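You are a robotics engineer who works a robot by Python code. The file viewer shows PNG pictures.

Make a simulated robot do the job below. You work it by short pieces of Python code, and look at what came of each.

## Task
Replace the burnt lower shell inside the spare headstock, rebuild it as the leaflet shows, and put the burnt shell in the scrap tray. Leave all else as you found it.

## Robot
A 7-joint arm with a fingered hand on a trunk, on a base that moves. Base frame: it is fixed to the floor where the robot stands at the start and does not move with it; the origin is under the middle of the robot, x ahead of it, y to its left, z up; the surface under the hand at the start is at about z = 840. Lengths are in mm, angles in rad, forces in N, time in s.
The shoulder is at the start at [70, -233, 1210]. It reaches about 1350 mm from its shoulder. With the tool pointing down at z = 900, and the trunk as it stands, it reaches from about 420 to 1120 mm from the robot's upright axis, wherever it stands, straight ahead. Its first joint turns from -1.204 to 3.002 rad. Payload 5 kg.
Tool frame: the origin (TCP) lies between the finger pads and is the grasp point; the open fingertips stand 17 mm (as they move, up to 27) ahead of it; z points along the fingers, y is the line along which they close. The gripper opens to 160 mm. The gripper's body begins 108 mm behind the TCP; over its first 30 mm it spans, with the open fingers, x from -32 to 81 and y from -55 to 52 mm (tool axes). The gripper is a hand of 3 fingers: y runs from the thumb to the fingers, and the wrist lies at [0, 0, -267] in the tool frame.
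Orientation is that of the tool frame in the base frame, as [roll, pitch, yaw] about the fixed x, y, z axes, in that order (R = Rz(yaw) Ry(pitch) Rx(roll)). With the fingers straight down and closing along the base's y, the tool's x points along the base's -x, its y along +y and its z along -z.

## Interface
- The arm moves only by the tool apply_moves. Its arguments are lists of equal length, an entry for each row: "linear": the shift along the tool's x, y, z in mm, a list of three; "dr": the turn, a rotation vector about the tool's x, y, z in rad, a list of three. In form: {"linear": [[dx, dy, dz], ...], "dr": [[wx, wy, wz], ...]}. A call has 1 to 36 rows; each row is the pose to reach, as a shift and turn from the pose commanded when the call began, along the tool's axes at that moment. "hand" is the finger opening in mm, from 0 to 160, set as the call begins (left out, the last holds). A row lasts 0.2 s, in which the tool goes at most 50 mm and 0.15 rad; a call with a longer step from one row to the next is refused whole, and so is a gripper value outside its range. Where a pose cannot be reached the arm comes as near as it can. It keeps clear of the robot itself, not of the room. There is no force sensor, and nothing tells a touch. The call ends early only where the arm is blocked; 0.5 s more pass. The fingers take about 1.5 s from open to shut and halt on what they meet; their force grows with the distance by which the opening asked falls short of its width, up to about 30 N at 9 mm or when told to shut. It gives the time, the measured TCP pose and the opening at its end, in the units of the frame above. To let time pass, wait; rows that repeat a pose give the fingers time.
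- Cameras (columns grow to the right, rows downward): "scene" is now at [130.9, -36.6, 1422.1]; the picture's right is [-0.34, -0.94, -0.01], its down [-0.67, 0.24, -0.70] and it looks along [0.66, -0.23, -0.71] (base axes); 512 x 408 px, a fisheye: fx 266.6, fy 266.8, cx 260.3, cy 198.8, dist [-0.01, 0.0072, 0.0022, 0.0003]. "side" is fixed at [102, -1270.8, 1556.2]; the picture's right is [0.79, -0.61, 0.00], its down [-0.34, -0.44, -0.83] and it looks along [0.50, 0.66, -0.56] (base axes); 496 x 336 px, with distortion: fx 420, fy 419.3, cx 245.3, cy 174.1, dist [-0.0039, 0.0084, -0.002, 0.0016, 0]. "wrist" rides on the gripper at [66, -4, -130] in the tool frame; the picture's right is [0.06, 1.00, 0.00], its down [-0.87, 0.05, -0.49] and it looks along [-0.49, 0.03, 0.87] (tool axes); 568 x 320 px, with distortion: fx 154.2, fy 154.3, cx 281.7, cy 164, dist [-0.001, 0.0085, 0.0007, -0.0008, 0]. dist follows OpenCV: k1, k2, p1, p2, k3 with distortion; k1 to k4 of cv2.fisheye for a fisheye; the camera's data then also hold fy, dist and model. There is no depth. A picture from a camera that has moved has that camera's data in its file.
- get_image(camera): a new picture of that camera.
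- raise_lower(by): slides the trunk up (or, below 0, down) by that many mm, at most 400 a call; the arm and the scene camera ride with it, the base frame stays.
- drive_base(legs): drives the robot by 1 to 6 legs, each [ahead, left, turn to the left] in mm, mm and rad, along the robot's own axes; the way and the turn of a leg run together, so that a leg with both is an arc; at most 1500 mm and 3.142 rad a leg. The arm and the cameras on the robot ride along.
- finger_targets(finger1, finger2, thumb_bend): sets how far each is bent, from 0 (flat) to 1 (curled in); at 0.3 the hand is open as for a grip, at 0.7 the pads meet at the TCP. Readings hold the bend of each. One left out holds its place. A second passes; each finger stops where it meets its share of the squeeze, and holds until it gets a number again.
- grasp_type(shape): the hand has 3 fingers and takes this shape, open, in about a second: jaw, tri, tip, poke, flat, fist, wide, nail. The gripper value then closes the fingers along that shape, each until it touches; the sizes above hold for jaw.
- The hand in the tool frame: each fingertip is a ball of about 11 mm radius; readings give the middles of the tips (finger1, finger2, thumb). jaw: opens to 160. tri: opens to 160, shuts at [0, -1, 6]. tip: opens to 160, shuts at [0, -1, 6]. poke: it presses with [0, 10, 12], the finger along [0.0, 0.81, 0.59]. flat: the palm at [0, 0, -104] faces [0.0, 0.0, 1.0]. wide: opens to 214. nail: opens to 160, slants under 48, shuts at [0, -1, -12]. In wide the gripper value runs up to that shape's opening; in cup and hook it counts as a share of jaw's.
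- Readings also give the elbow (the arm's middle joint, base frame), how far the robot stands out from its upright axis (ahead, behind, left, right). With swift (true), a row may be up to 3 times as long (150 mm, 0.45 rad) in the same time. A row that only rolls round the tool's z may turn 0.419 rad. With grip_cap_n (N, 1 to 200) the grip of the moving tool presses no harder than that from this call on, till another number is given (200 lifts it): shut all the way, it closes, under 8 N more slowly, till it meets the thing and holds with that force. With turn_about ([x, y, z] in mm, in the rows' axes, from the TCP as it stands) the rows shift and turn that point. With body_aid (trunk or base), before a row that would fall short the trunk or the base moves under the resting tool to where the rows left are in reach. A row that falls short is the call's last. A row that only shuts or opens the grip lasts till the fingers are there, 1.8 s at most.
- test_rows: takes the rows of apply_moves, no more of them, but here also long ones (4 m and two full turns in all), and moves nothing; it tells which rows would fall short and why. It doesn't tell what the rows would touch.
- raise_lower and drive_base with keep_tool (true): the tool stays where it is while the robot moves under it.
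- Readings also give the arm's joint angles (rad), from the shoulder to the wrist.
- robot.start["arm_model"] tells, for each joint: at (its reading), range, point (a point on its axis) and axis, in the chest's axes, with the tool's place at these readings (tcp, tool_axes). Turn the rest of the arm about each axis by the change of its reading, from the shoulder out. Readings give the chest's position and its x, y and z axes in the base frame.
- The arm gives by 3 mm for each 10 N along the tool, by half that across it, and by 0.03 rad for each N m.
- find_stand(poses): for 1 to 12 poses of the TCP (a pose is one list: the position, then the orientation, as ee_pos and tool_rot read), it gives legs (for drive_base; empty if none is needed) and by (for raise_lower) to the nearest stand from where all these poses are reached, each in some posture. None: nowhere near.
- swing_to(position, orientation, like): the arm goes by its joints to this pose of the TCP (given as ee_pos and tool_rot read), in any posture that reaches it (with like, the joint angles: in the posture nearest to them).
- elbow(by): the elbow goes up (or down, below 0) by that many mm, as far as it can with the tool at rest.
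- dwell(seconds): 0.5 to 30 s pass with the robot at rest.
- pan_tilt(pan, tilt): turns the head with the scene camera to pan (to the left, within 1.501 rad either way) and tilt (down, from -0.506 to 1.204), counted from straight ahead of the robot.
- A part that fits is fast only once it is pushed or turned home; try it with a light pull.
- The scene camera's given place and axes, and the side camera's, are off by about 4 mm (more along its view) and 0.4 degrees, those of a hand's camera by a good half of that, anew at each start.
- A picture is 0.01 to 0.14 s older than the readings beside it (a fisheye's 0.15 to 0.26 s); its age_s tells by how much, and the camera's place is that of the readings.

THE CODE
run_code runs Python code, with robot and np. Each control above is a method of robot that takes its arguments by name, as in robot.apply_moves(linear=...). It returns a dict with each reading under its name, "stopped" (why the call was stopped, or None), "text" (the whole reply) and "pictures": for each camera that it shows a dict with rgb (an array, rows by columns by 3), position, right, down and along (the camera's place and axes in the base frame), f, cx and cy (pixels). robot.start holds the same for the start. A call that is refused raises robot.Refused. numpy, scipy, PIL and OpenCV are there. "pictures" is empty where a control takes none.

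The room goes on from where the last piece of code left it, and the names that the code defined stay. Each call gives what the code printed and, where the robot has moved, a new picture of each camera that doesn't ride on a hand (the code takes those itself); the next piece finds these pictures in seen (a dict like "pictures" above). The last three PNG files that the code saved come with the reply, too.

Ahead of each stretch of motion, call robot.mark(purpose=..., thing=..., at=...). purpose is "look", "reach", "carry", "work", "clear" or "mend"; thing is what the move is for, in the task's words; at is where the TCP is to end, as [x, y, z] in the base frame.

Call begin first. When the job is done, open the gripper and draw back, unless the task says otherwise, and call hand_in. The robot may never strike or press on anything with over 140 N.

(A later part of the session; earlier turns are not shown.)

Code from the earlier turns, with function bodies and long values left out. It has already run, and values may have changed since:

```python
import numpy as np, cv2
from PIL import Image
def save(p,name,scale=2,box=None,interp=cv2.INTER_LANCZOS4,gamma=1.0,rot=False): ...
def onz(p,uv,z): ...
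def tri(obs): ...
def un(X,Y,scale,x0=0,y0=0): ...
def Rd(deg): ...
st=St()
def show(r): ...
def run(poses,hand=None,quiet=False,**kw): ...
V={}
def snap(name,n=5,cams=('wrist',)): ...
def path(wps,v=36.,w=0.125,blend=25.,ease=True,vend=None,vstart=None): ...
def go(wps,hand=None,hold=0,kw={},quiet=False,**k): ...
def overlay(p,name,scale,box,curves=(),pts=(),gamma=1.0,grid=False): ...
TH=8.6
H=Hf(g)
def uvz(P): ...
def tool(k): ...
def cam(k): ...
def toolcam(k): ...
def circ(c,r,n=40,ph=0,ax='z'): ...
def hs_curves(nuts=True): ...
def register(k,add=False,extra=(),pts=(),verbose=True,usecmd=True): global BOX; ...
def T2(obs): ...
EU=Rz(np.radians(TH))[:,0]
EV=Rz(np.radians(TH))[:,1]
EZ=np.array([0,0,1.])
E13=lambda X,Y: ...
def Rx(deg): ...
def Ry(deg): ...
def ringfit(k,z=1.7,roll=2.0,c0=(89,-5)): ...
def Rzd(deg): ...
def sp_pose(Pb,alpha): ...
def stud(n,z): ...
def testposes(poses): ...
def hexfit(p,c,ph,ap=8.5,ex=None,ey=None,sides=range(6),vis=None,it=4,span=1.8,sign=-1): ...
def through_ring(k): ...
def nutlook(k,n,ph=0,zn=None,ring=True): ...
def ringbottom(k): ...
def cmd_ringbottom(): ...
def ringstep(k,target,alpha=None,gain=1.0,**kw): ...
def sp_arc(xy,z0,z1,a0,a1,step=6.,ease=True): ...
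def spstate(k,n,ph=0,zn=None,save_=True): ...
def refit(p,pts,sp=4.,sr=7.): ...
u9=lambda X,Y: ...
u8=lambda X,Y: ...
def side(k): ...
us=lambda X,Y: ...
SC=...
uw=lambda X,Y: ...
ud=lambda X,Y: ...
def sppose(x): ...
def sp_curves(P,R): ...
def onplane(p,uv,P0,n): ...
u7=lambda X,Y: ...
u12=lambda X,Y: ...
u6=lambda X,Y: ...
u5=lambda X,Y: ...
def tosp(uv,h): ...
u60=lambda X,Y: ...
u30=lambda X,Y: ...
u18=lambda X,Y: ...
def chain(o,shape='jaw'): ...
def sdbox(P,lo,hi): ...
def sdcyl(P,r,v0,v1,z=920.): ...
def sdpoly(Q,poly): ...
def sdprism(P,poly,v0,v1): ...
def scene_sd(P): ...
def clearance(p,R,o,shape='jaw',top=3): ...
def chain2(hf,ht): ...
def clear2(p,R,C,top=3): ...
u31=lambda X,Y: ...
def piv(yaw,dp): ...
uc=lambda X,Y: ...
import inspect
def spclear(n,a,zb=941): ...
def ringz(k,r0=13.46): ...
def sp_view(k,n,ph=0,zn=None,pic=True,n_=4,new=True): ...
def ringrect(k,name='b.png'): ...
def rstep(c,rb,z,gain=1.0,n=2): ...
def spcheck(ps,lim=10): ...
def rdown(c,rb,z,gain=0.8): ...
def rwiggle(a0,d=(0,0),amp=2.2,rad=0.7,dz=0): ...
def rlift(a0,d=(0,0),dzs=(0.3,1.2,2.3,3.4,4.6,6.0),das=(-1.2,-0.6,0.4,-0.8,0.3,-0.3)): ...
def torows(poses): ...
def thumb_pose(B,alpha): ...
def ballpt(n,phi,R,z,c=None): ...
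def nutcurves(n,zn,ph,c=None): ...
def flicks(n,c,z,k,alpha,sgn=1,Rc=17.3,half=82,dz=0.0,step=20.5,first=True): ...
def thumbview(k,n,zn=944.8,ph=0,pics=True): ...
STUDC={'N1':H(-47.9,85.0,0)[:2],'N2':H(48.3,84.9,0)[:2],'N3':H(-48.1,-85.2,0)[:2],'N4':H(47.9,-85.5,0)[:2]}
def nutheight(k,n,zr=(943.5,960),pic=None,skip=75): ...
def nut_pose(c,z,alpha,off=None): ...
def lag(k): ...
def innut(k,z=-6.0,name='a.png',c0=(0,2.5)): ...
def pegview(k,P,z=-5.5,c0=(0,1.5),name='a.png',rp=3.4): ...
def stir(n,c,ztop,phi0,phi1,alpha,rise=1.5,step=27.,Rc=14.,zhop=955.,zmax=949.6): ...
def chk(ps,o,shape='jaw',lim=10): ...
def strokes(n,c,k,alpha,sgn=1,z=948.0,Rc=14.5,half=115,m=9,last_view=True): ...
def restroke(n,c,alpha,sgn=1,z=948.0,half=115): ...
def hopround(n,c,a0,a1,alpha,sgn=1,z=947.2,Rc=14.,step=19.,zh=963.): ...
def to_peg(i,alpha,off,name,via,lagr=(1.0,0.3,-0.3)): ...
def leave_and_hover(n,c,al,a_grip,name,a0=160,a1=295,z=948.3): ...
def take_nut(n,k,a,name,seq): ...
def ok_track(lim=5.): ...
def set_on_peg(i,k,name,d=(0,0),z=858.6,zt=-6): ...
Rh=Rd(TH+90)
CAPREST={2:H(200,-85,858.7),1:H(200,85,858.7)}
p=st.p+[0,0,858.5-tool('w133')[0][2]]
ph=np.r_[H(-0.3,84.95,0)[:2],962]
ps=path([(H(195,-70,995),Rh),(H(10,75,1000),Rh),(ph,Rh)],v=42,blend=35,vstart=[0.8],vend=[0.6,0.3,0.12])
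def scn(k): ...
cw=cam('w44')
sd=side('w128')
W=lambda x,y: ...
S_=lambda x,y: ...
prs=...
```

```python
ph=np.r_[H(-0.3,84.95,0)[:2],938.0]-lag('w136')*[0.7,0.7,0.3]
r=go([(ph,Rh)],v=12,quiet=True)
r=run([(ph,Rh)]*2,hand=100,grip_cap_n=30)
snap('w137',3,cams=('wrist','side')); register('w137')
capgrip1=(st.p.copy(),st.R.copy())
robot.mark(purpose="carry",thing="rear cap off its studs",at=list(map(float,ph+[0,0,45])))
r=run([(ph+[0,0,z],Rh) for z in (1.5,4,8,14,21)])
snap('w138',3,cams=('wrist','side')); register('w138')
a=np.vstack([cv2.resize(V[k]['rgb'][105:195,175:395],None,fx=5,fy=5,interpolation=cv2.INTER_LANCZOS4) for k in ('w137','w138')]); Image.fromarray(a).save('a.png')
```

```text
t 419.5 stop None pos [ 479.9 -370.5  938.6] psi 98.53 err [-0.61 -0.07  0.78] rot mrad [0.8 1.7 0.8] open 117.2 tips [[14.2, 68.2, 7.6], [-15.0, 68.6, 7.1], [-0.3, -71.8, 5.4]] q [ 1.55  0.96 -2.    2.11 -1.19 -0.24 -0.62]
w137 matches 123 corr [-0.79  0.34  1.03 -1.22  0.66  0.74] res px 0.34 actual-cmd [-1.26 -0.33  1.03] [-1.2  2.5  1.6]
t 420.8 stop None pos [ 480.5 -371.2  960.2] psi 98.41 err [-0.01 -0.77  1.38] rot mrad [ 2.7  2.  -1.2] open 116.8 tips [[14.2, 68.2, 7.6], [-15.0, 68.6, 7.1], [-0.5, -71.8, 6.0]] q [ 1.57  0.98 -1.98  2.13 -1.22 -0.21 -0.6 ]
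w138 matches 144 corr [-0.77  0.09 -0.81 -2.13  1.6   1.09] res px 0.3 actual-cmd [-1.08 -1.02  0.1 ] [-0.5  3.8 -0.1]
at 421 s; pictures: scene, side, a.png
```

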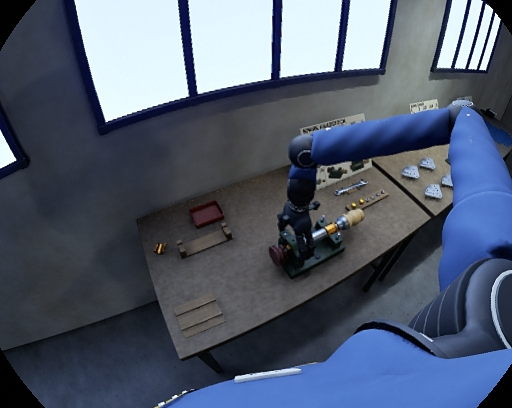

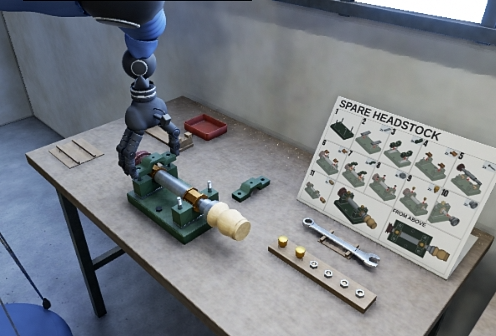

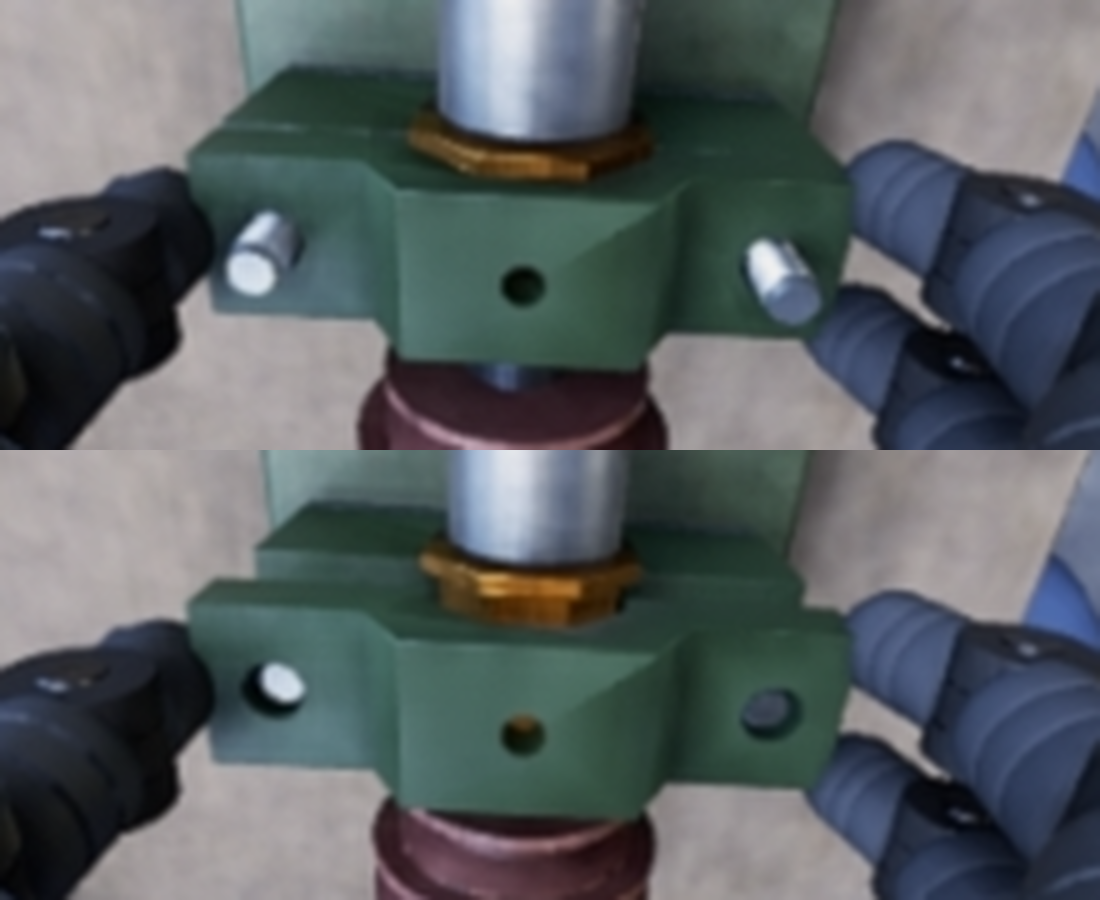

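```python
CAPREST[1]=H(200,-5,859.4); pe=CAPREST[1]
robot.mark(purpose="carry",thing="rear cap to the bench",at=list(map(float,pe)))
ps=[(ph+[0,0,z],Rh) for z in (28,36,46)]
p0=st.p.copy(); st.p=ps[-1][0].copy()
ps+=path([(st.p+[0,0,14],Rh),(H(200,-5,995),Rh),(pe+[0,0,3.5],Rh)],v=34,blend=40,vstart=[0.45,0.8],vend=[0.7,0.45,0.25,0.1]); st.p=p0
chk(ps[3:],117)
r=run(ps)
snap('w139',3,cams=('wrist','side')); register('w139'); print(uvz(tool('w139')[0]))
p=st.p+[0,0,859.0-tool('w139')[0][2]]
r=run([(st.p*0.4+p*0.6,Rh),(p,Rh)],quiet=True)
snap('w140',3,cams=('wrist',)); register('w140'); print(uvz(tool('w140')[0])); caprest1=(st.p.copy(),st.R.copy())
robot.mark(purpose="clear",thing="rear cap",at=list(map(float,p+[0,0,60])))
r=run([(p+[0,0,z],Rh) for z in (0,0.5,2,14,40,70)],hand=142)
snap('w141',3,cams=('wrist','side','scene')); register('w141',verbose=False)
save(V['w141'],'a.png',2); save(V['w141_side'],'b.png',9,(120,135,240,235),gamma=0.75)
```

```text
closest ((3.5, 'table', [15.0, 68.0, 17.0]), 13)
t 424.7 stop None pos [ 691.8 -431.3  861.8] psi 98.53 err [ 1.1  -0.65 -1.1 ] rot mrad [0.2 5.7 0.8] open 116.2 tips [[14.2, 68.2, 7.6], [-14.8, 67.6, 7.1], [-0.5, -71.8, 6.0]] q [ 1.47  0.78 -1.99  1.5  -1.07 -0.04 -0.99]
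w139 matches 100 corr [-0.21  1.24 -0.38 -0.39 -0.46 -0.63] res px 0.31 actual-cmd [ 0.55  0.64 -1.71] [-1.2  4.1  0.1]
[200.64  -4.45 861.19]
w140 matches 99 corr [ 0.47  1.51  0.06 -0.53 -0.43 -0.75] res px 0.25 actual-cmd [ 0.01  1.28 -0.48] [-1.1  2.6 -0.4]
[200.19  -3.73 860.23]
t 428.3 stop None pos [ 690.6 -428.8  930.6] psi 98.53 err [-0.1   1.85 -0.11] rot mrad [2.4 4.  0.8] open 142.8 tips [[15.2, 82.0, 6.9], [-14.8, 80.8, 6.7], [-0.3, -83.0, 5.8]] q [ 1.54  0.81 -1.96  1.57 -1.17 -0.02 -0.96]
at 428 s; pictures: scene, side, a.png, b.png
```

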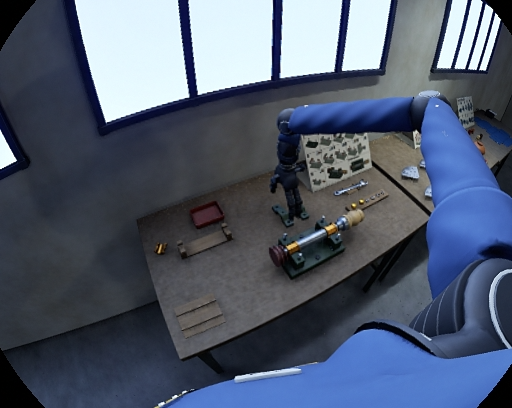

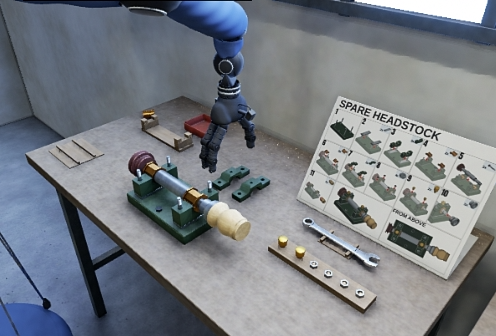

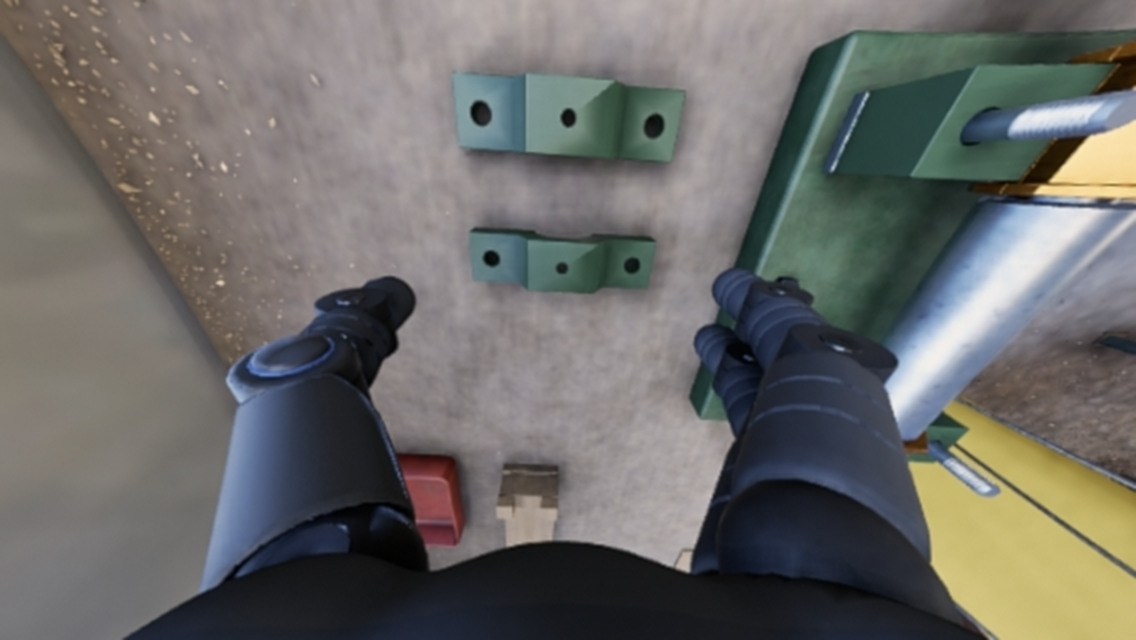

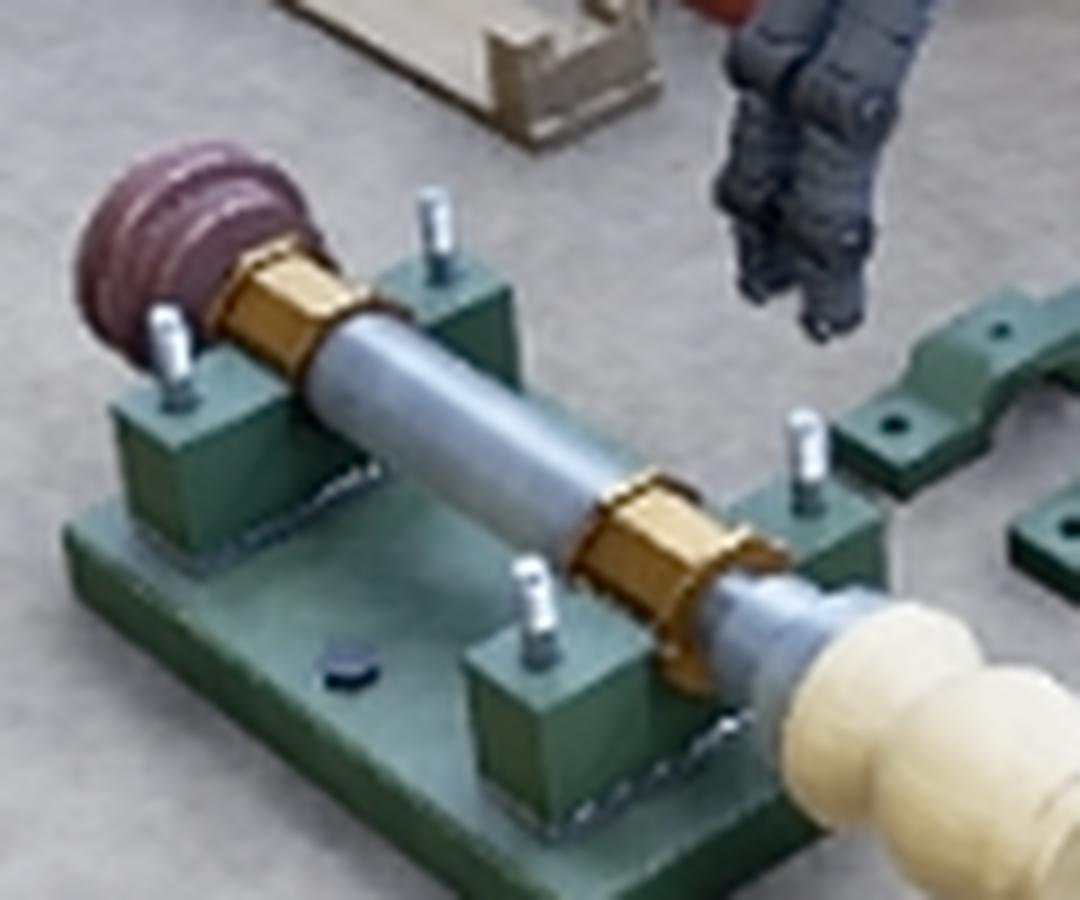

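```python
SH=dict(ab=19.8,af=24.4,z=919.7,l=17.0,L=20.0,rb=12.5)
def octa(a,sgn=1):
    t=a*np.tan(np.pi/8); return np.array([(-a,0),(-a,t),(-t,a),(t,a),(a,t),(a,0)])*[1,sgn]
def shell_local(sgn=1,bore=False):
    cs=[]; B=octa(SH['ab'],sgn); F=octa(SH['af'],sgn)
    for v in (-SH['L'],-SH['l'],SH['l'],SH['L']): cs.append(np.array([(u,v,z) for u,z in F]))
    for u,z in B: cs.append(np.array([(u,-SH['l'],z),(u,SH['l'],z)]))
    if bore:
        t=np.linspace(0,np.pi,13)
        for v in (-SH['L'],SH['L']): cs.append(np.c_[SH['rb']*np.cos(t),0*t+v,sgn*SH['rb']*np.sin(t)])
        for s in (-1,1): cs.append(np.array([(s*SH['rb'],-SH['L'],0),(s*SH['rb'],SH['L'],0)]))
    return cs
RH=np.c_[EU,EV,EZ]
def shell_curves(c,R=None,sgn=1,bore=False): R=RH if R is None else R; return [np.asarray(c)+x@R.T for x in shell_local(sgn,bore)]
i1=overlay(cam('w132'),None,12,(250,100,315,140),shell_curves(H(0,-85.3,SH['z'])),gamma=0.8)
i2=overlay(cam('w138'),None,12,(250,100,315,140),shell_curves(H(0.2,85,SH['z'])),gamma=0.8)
Image.fromarray(np.vstack([i1,i2])).save('a.png')
overlay(cam('w141'),'b.png',8,(460,10,568,130),shell_curves(H(0,-85.3,SH['z'])),gamma=0.8)
overlay(side('w141'),'c.png',14,(135,152,215,215),shell_curves(H(0,-85.3,SH['z']))+shell_curves(H(0.2,85,SH['z'])),gamma=0.8);
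```

```text
at 428 s; pictures: a.png, b.png, c.png
```

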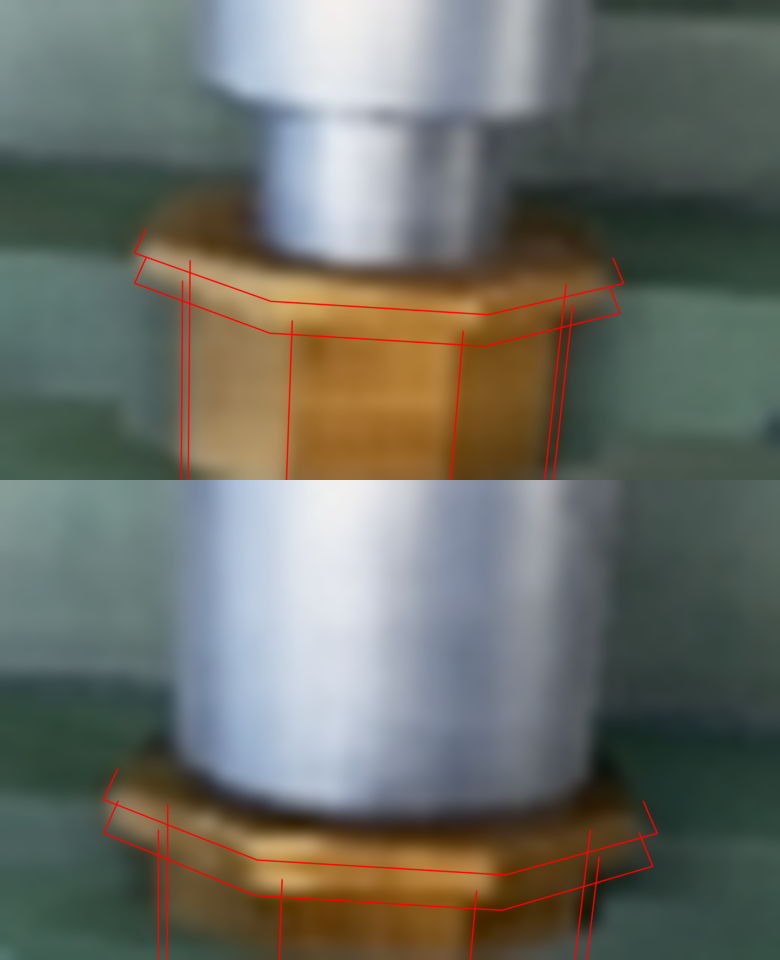

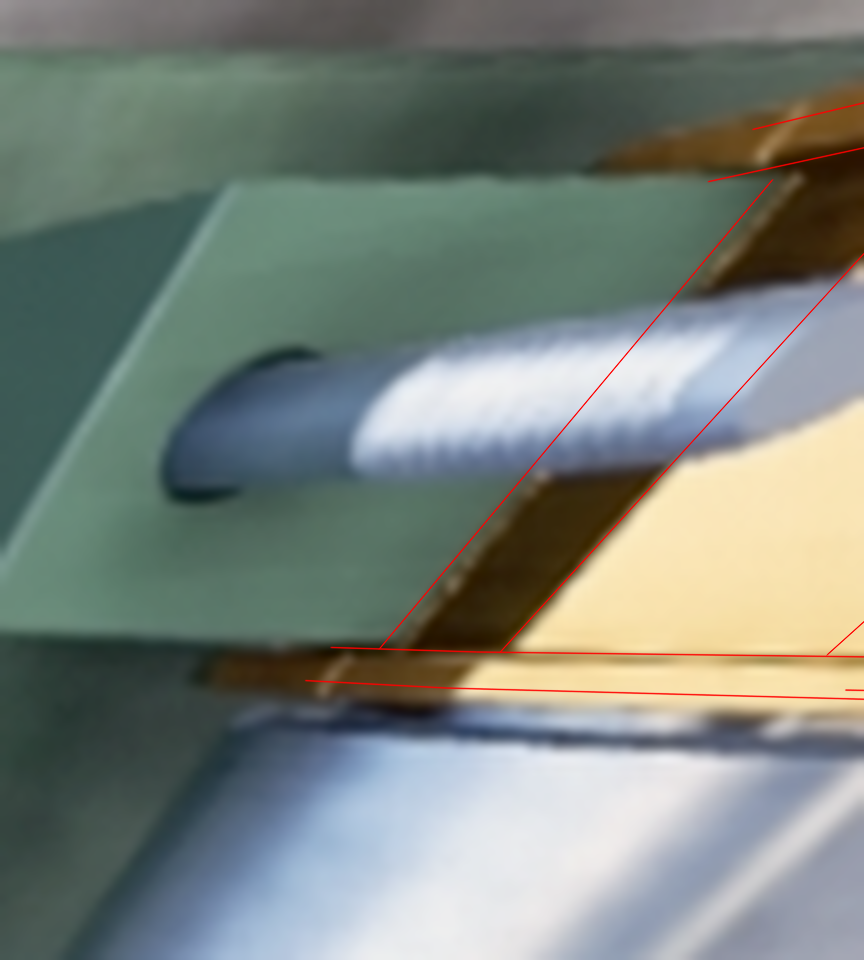

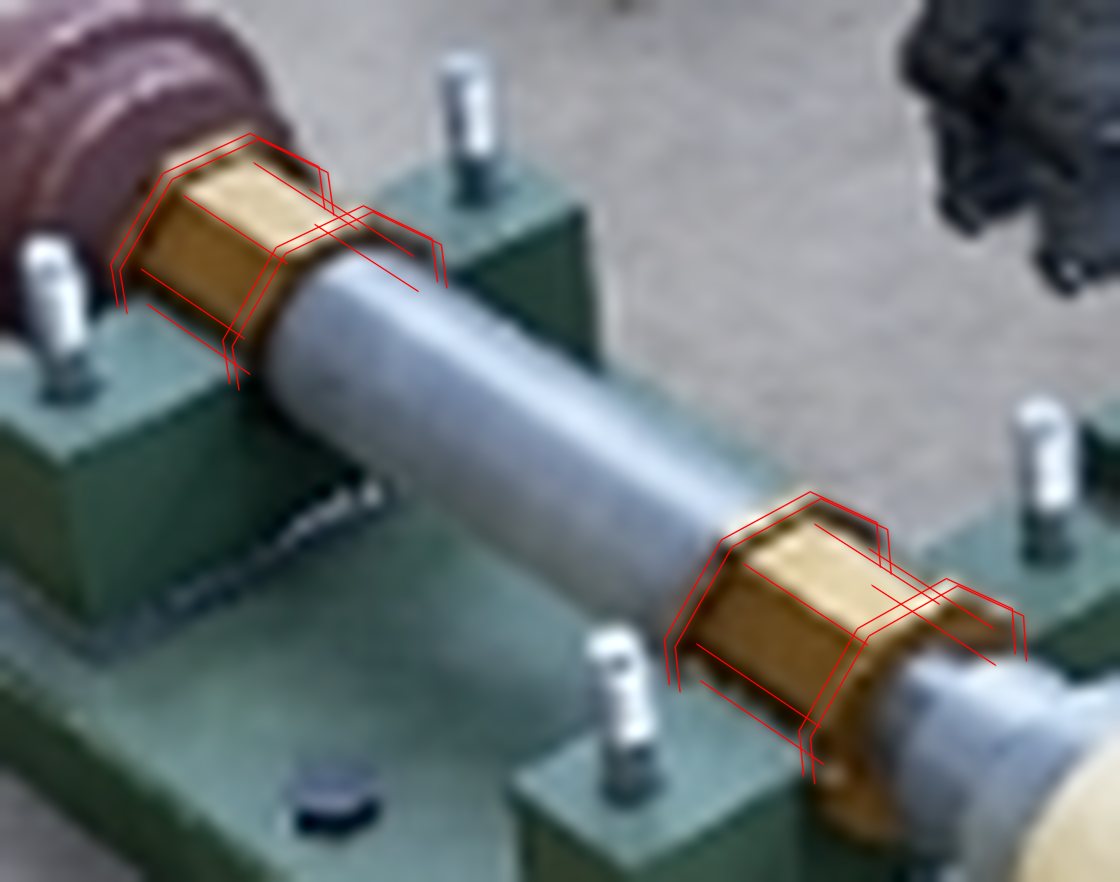

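```python
SH.update(ab=19.0,af=23.7,z=920.0,l=17.4,L=21.4)
SHC={1:H(0.2,85.0,920),2:H(-0.1,-85.3,920)}
def shell_pose(i,c,dz=0):
    """tool pose for the two-tip pinch on the inner flange; c = middle of the shell's split plane"""
    s=1 if i==1 else -1
    R=Rd(TH+90+10*s)@Rx(-1.0)
    return np.asarray(c)+EU*1.0-s*EV*28.2+EZ*(18.9+dz),R
for i in (1,2):
    p,R=shell_pose(i,SHC[i])
    print(i,[uvz(p+R@np.array(t)).round(1) for t in ((15,34,6.3),(-15,34,6.3),(0,-34,4.8),(0,-51,-20))])
robot.mark(purpose="reach",thing="rear upper shell",at=list(map(float,shell_pose(1,SHC[1])[0])))
r=robot.grasp_type(shape='jaw'); st.r=r
ph,Rh=shell_pose(1,SHC[1],32)
ps=path([(H(185,5,995),Rh),(ph+[0,0,28],Rh),(ph,Rh)],v=40,blend=35,vend=[0.6,0.3,0.12])
r=run(ps,hand=60,grip_cap_n=25)
print(r['text'])
snap('w142',4,cams=('wrist','side')); register('w142')
overlay(cam('w142'),'a.png',6,(200,100,380,230),shell_curves(SHC[1])+[circ(np.r_[STUDC[n],951.2],4) for n in ('N1','N2')],gamma=0.8);
```

```text
1 [array([-29.8,  36.1, 933.2]), array([-35. ,  65.6, 933.2]), array([ 34.6,  62.7, 933.5]), array([ 51.8,  65.7, 958. ])]
2 [array([-35.3, -65.9, 933.2]), array([-30.1, -36.4, 933.2]), array([ 34.3, -63. , 933.5]), array([ 51.5, -66. , 958. ])]
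t 431.6 stop None pos [ 485.7 -400.3  972.5] psi 108.55 err [ 0.74 -1.46  1.6 ] rot mrad [0.3 2.3 1.3] open 59.1 tips [[15.1, 40.2, 5.6], [-14.9, 39.8, 5.2], [-0.1, -41.1, 4.6]] q [ 1.62  1.01 -2.01  2.11 -1.23 -0.17 -0.83]
t: 431.6
ee_pos: [485.7, -400.3, 972.5]
tool_rot: [3.122, 0.001, -1.247]
opening: 59.1
shape: jaw
bend: [0.55, 0.56, 0.55]
fingertips: [[15.1, 40.2, 5.6], [-14.9, 39.8, 5.2], [-0.1, -41.1, 4.6]]
joint angles: [1.623, 1.011, -2.012, 2.11, -1.227, -0.166, -0.829]
elbow: [298.9, -741.5, 1488.1]
joints allow a turn about the tool's z of: [3.84, -2.094]
trunk travel left (down, up): [-879.0, 61.0]
robot x, y, heading: [-100.3, -49.7, 0.002]
stands out: [679.0, 280.0, 280.0, 791.0]
chest position: [-93.6, -56.8, 1487.3]
chest axes: [[1.0, 0.0, -0.0037], [0.0, 1.0, 0.005], [0.0037, -0.005, 1.0]]
head pan, tilt: [-0.342, 0.785]
w142 matches 109 corr [-0.43  0.25  0.21  0.27  0.54  0.28] res px 0.24 actual-cmd [ 0.1  -1.1   0.93] [1.1 2.7 1.4]
at 432 s; pictures: scene, side, a.png
```

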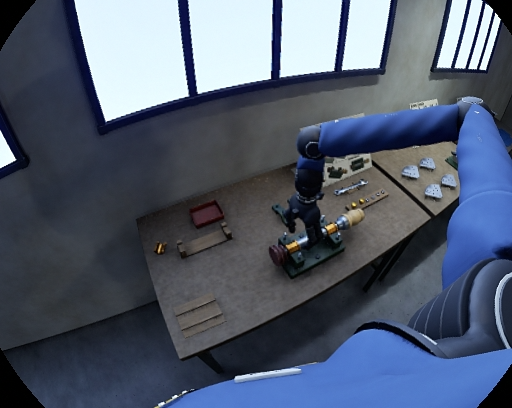

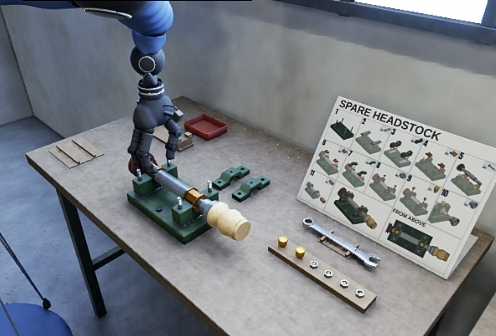

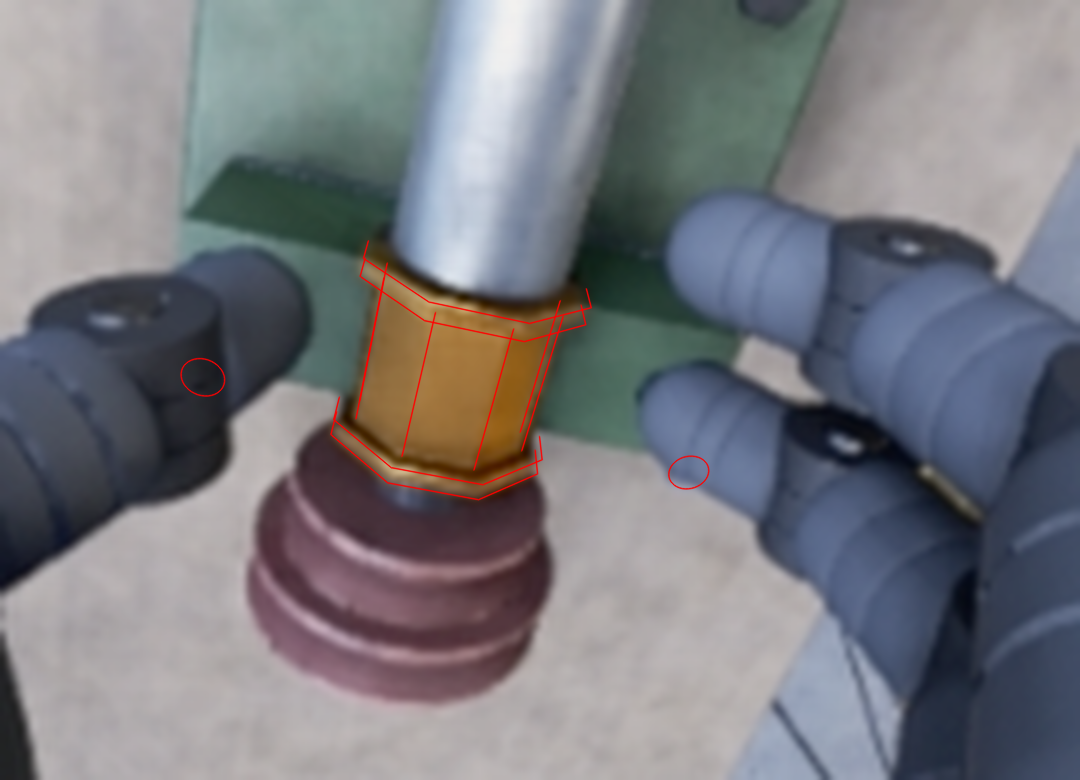

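```python
tc=toolcam('w142')
for nm,px,z in (('thumb DIP near cap',(128,317),-20),('thumb DIP near rim pts',(35,320),-20),('r',(218,305),-20),('thumb far end',(175,492),-30),('thumb far end',(228,445),-20),('f1 DIP cap',(908,245),-11),('f2 DIP cap',(845,440),-11),('f2 far',(765,545),-11)):
    print(nm,onz(tc,un(*px,6,200,100),z).round(1))
def cyl_x(c,r,w):
    t=np.linspace(0,2*np.pi,30); return [np.c_[0*t+c[0]+s*w,c[1]+r*np.cos(t),c[2]+r*np.sin(t)] for s in (-1,1)]
overlay(tc,'a.png',6,(200,100,380,230),cyl_x((0,-51,-20),11,13)+cyl_x((15,60.5,-11),10,11)+cyl_x((-15,60.5,-11),10,11),gamma=0.6);
```

```text
thumb DIP near cap [ 11. -48. -20.]
thumb DIP near rim pts [  9.8 -60.4 -20. ]
r [ 13.5 -35.9 -20. ]
thumb far end [ -9.9 -41.1 -30. ]
thumb far end [ -8.6 -36.4 -20. ]
f1 DIP cap [ 24.4  56.9 -11. ]
f2 DIP cap [ -7.7  56.3 -11. ]
f2 far [-28.9  48.2 -11. ]
at 432 s; pictures: a.png
```

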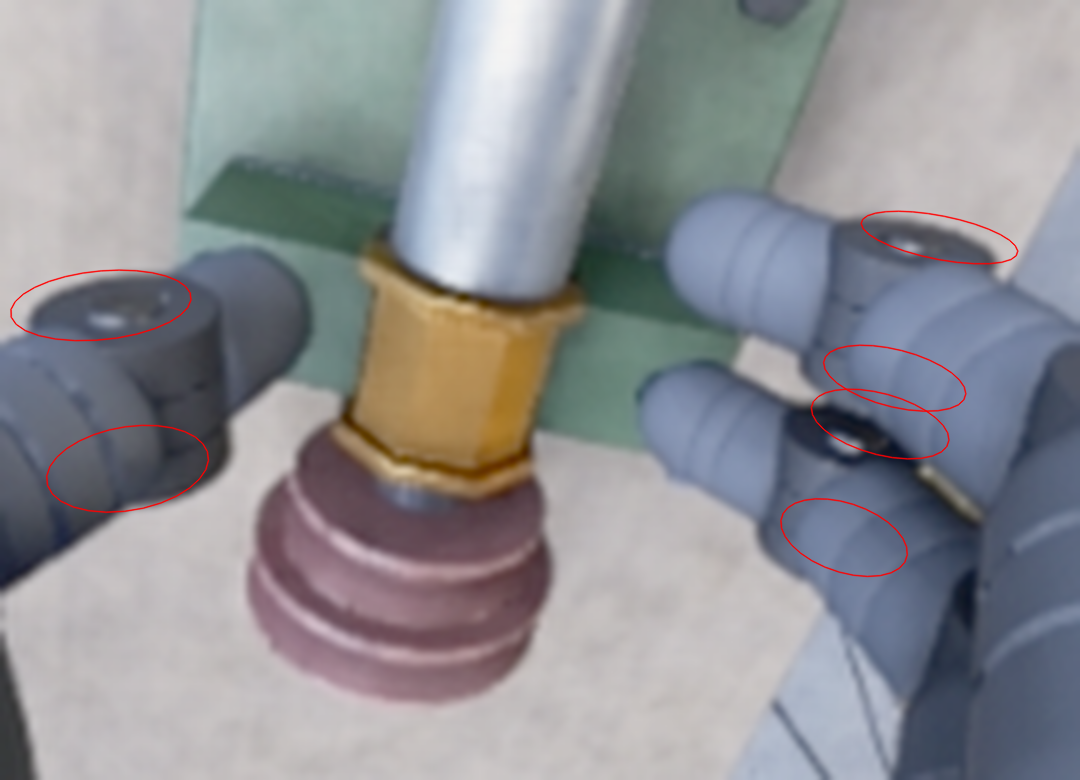

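```python
ph,Rh=shell_pose(1,SHC[1]); ph=ph-lag('w142')*[0.6,0.6,0.3]
r=go([(ph,Rh)],v=10,vend=[0.7,0.4,0.15])
snap('w143',3,cams=('wrist',)); register('w143'); pt,Rt=tool('w143')
print([uvz(pt+Rt@np.array(t)).round(1) for t in st.r['fingertips']])
r=robot.finger_targets(finger2=0.64,thumb_bend=0.64); st.r=r; print(r['text'])
snap('w144',4,cams=('wrist','side')); register('w144'); pt,Rt=tool('w144')
print([uvz(pt+Rt@np.array(t)).round(1) for t in st.r['fingertips']])
shellgrip1=(st.p.copy(),st.R.copy())
overlay(cam('w144'),'a.png',6,(200,100,380,230),shell_curves(SHC[1]),gamma=0.8);
```

```text
t 433.0 stop None pos [ 484.8 -397.7  939. ] psi 108.55 err [-0.1   0.48  0.38] rot mrad [0.3 2.3 1.3] open 60.6 tips [[15.0, 40.8, 7.0], [-14.9, 39.8, 5.2], [0.3, -41.5, 5.2]] q [ 1.57  1.   -2.02  2.08 -1.19 -0.2  -0.85]
w143 matches 94 corr [-0.48 -0.15  0.23  0.14 -0.02  0.43] res px 0.26 actual-cmd [-0.96 -0.49  0.22] [0.6 1.9 0.9]
[array([-37.5,  35.2, 932.6]), array([-41.7,  64.8, 934.4]), array([ 41. ,  64.1, 932.9])]
t: 434.2
ee_pos: [488.0, -400.4, 943.7]
tool_rot: [3.133, 0.003, -1.254]
opening: 46.6
shape: fingers
bend: [0.55, 0.61, 0.65]
fingertips: [[15.0, 40.8, 7.0], [-14.2, 28.4, 7.1], [-0.2, -18.8, 4.1]]
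joint angles: [1.576, 1.004, -2.016, 2.08, -1.189, -0.204, -0.852]
elbow: [297.4, -741.6, 1475.9]
trunk travel left (down, up): [-879.0, 61.0]
robot x, y, heading: [-100.2, -49.7, 0.002]
stands out: [682.0, 280.0, 280.0, 789.0]
chest position: [-93.6, -56.8, 1487.5]
chest axes: [[1.0, 0.0, -0.0036], [0.0, 1.0, 0.0049], [0.0036, -0.0049, 1.0]]
head pan, tilt: [-0.342, 0.785]
w144 matches 96 corr [-0.19  0.38  0.78 -0.06  0.74  3.48] res px 0.28 actual-cmd [ 2.33 -1.73  4.96] [ 4.5 -6.  -1.6]
[array([-34.4,  33.6, 937. ]), array([-27.2,  64.5, 936.8]), array([ 21.7,  58.8, 939.3])]
at 434 s; pictures: scene, side, a.png
```

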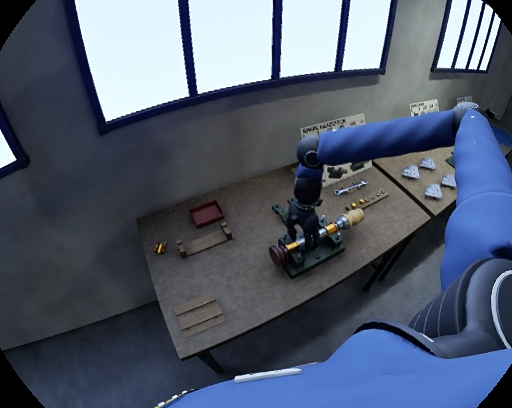

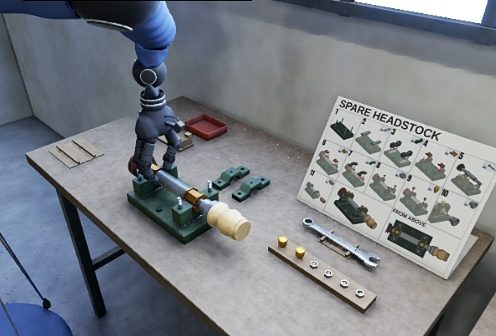

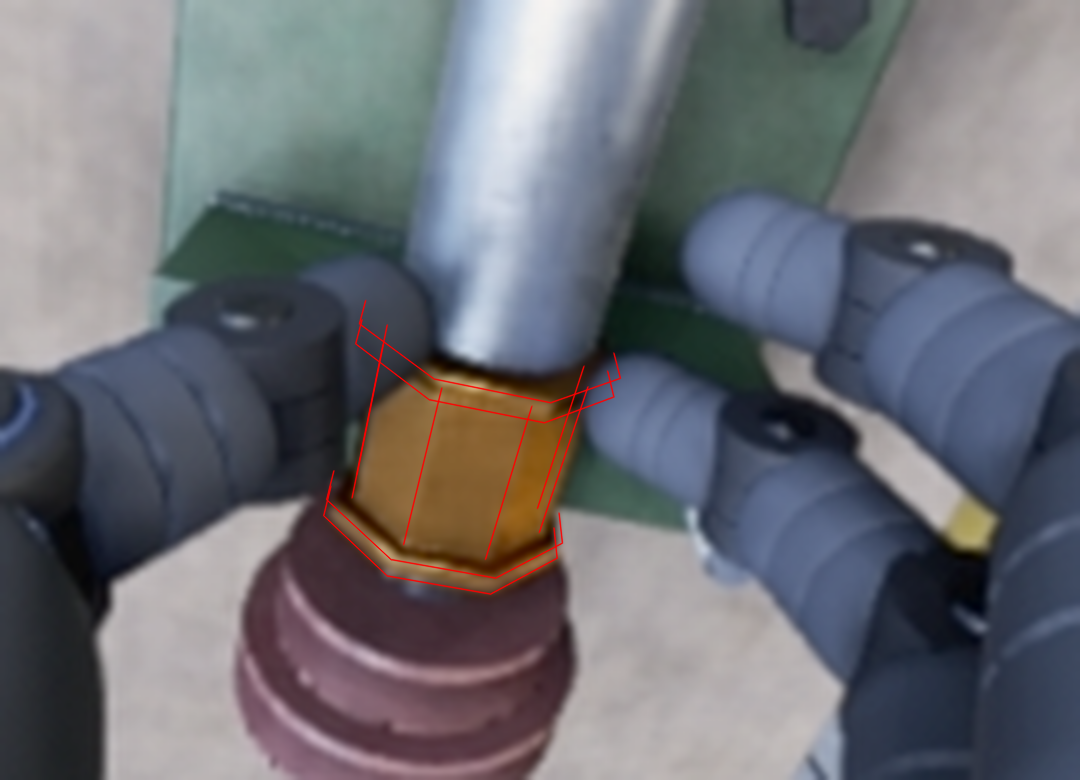

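```python
robot.mark(purpose="mend",thing="rear upper shell",at=list(map(float,st.p-[0,0,2])))
p0=st.p.copy(); R2=Rh@Rx(0.0)
p1=p0+EV*1.2+[0,0,-2.3]
r=run([(p0,Rh),(p0,Rh),(p0,Rh),(p0*0.5+p1*0.5,Rh),(p1,Rh)],hand=58,grip_cap_n=8)
snap('w145',3,cams=('wrist',)); register('w145'); pt,Rt=tool('w145')
print([uvz(pt+Rt@np.array(t)).round(1) for t in st.r['fingertips']], st.r['bend'])
overlay(cam('w145'),'a.png',6,(200,100,380,230),shell_curves(SHC[1]),gamma=0.8);
```

```text
t 437.1 stop None pos [ 484.9 -397.   939.3] psi 108.50 err [ 0.17 -0.01  2.98] rot mrad [ 4.4 -3.7  0.3] open 58.2 tips [[14.5, 39.9, 6.1], [-15.1, 39.3, 6.2], [-0.1, -40.3, 5.4]] q [ 1.57  1.   -2.02  2.08 -1.18 -0.21 -0.85]
w145 matches 94 corr [-0.8  -0.25 -0.36 -0.55  1.68  0.84] res px 0.28 actual-cmd [-0.37 -0.65  1.47] [ 3.2 -2.3  1.4]
[array([-36.1,  36.8, 932.2]), array([-40.6,  66.1, 932.2]), array([ 40.4,  65.2, 931.8])] [0.56, 0.56, 0.56]
at 437 s; pictures: scene, side, a.png
```

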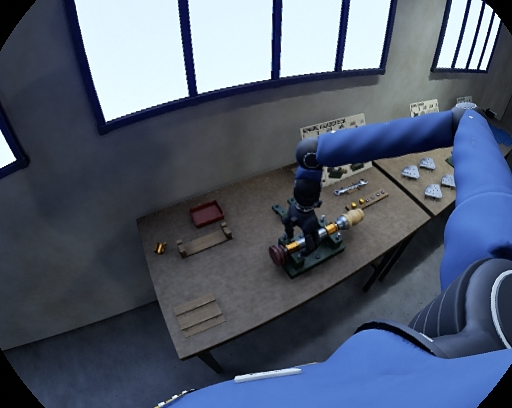

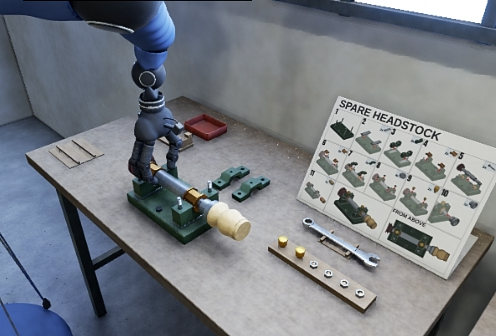

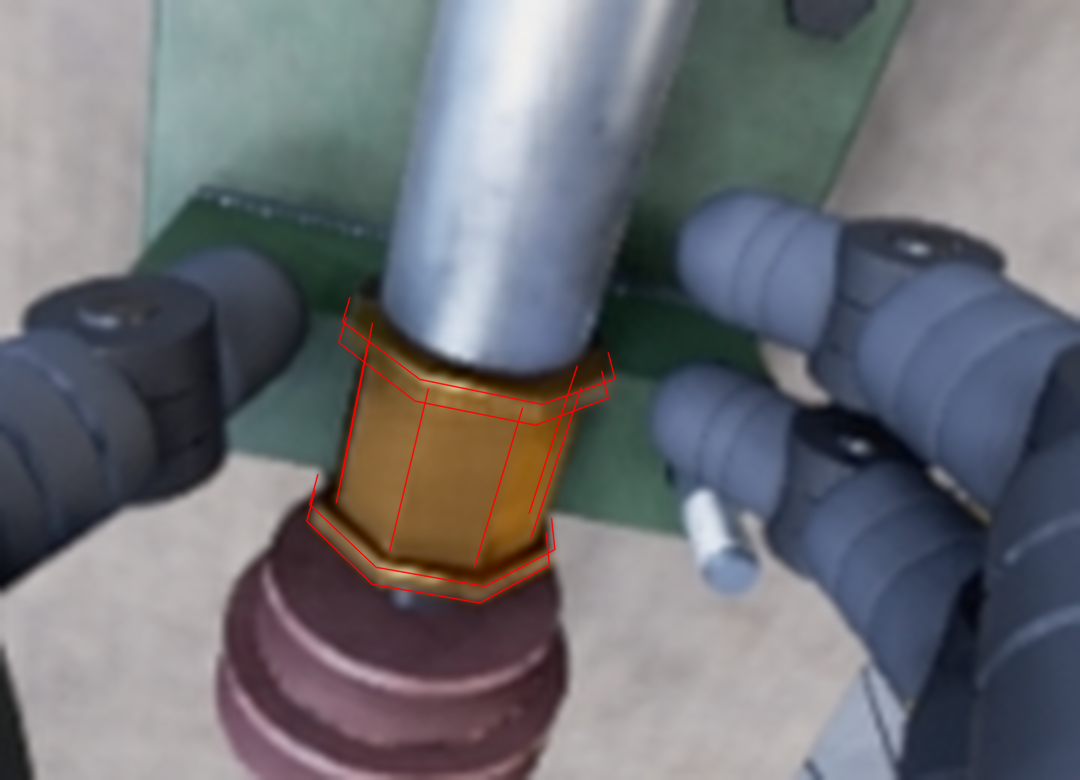

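```python
r=run([(st.p+[0,0,0.8],Rh)],quiet=True)
r=robot.finger_targets(finger2=0.605,thumb_bend=0.6); st.r=r; show(r); print(r['bend'])
snap('w146',4,cams=('wrist','side')); register('w146'); pt,Rt=tool('w146')
print([uvz(pt+Rt@np.array(t)).round(1) for t in st.r['fingertips']])
shellgrip1=(st.p.copy(),st.R.copy())
overlay(cam('w146'),'a.png',6,(200,100,380,230),shell_curves(SHC[1]),gamma=0.8);
```

```text
t 438.4 stop None pos [ 484.8 -396.9  939.4] psi 108.56 err [0.07 0.09 2.28] rot mrad [ 6.9 -4.9  1.2] open 63.1 tips [[14.5, 39.9, 6.1], [-15.2, 32.0, 6.2], [0.1, -36.4, 4.4]] q [ 1.57  1.   -2.02  2.08 -1.18 -0.21 -0.85]
[0.56, 0.6, 0.57]
w146 matches 98 corr [-0.58 -0.1  -0.05 -0.22  0.71  0.42] res px 0.27 actual-cmd [-0.22 -0.43  1.23] [ 5.2 -4.6  1.5]
[array([-35.9,  37. , 932.7]), array([-33.3,  67.6, 932.6]), array([ 36.8,  64.6, 933.5])]
at 438 s; pictures: scene, side, a.png
```

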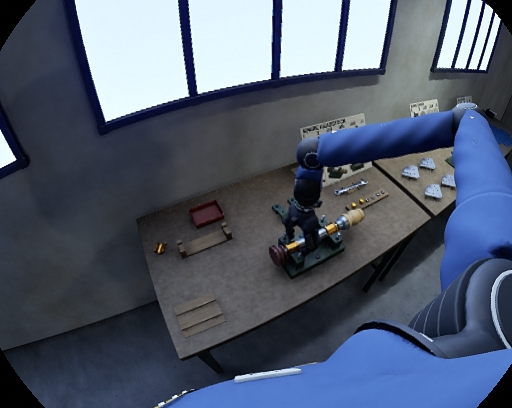

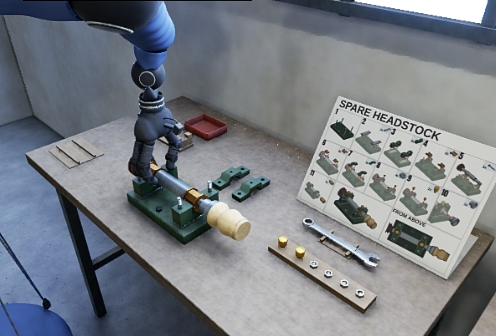

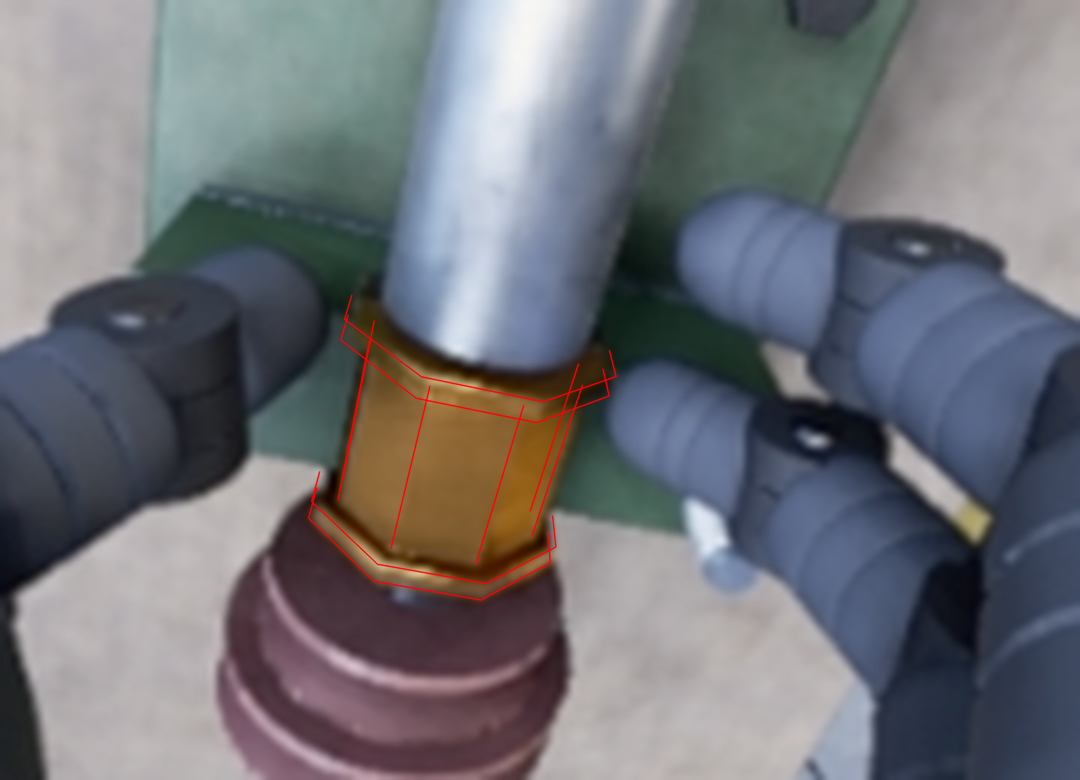

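```python
R2=Rh@Rx(0.6)
r=run([(st.p+[0,0,1.0],R2)]*3)
snap('w147',4,cams=('wrist','side')); register('w147'); pt,Rt=tool('w147')
print([uvz(pt+Rt@np.array(t)).round(1) for t in st.r['fingertips']],r['bend'])
overlay(cam('w147'),'a.png',6,(200,100,380,230),shell_curves(SHC[1]),gamma=0.8);
```

```text
t 439.5 stop None pos [ 484.6 -397.2  939.7] psi 108.49 err [-0.13 -0.21  1.58] rot mrad [-0.5 -1.6  0.3] open 58.8 tips [[14.5, 39.9, 6.1], [-14.9, 31.3, 5.4], [0.1, -33.2, 4.8]] q [ 1.57  1.   -2.02  2.09 -1.18 -0.22 -0.85]
w147 matches 97 corr [-0.54  0.03 -0.04 -0.21  0.67  0.95] res px 0.26 actual-cmd [-0.64 -0.63  0.98] [-1.2 -1.5  1.2]
[array([-36.3,  36.9, 933.3]), array([-32.9,  67.3, 933.9]), array([ 33.2,  63.8, 934.1])] [0.56, 0.6, 0.6]
at 439 s; pictures: scene, side, a.png
```

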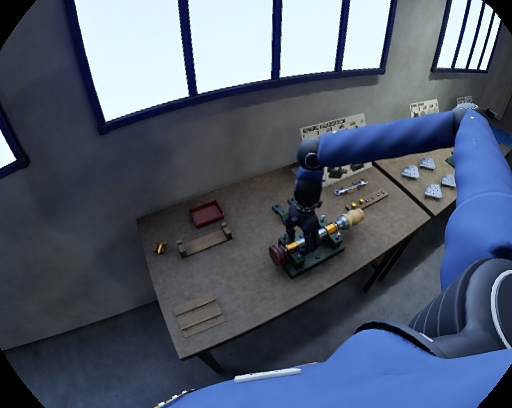

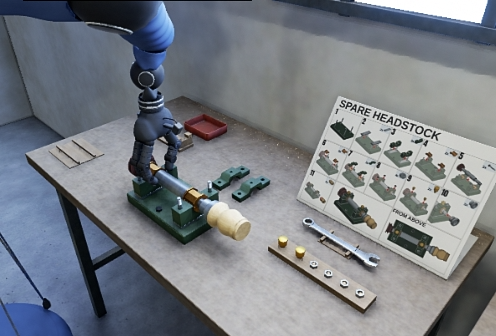

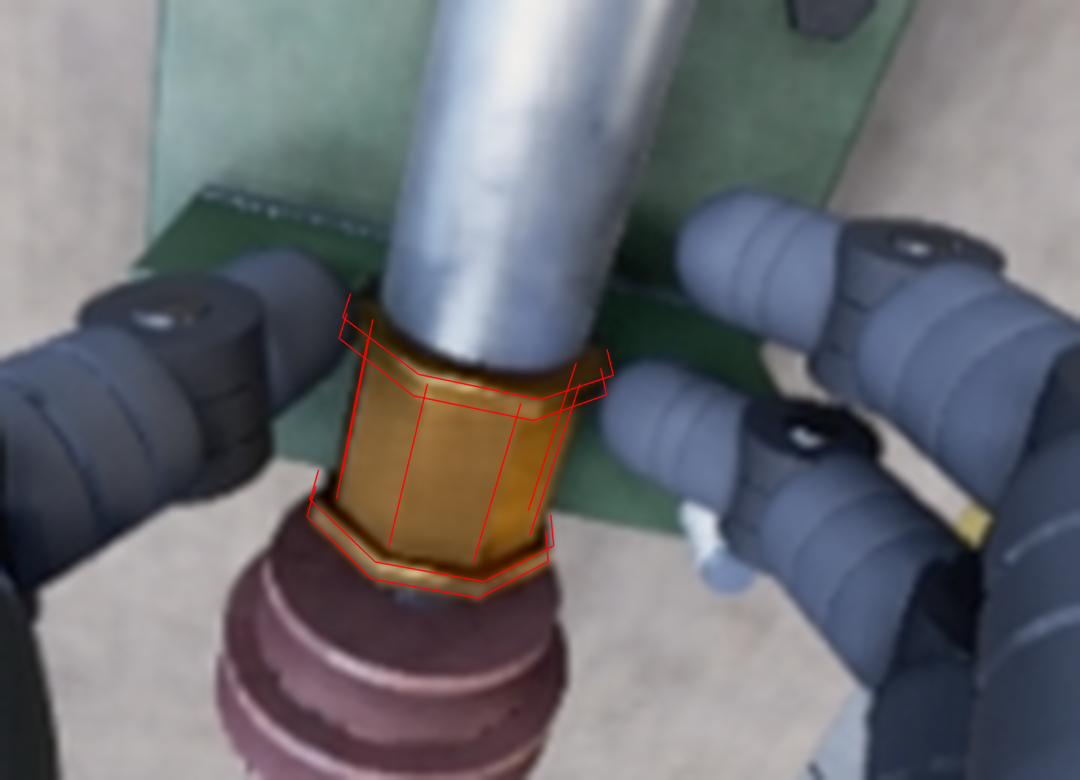

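```python
import inspect
snap('w148',5,cams=('wrist','scene','side'))
save(V['w148'],'a.png',3,box=(140,60,430,320))
save(V['w148_scene'],'b.png',2)
save(V['w148_side'],'c.png',2)
print(SH, SHC)
```

```text
{'ab': 19.0, 'af': 23.7, 'z': 920.0, 'l': 17.4, 'L': 21.4, 'rb': 12.5} {1: array([ 479.82, -371.1 ,  920.  ]), 2: array([ 504.63, -539.58,  920.  ])}
at 439 s; pictures: a.png, b.png, c.png
```

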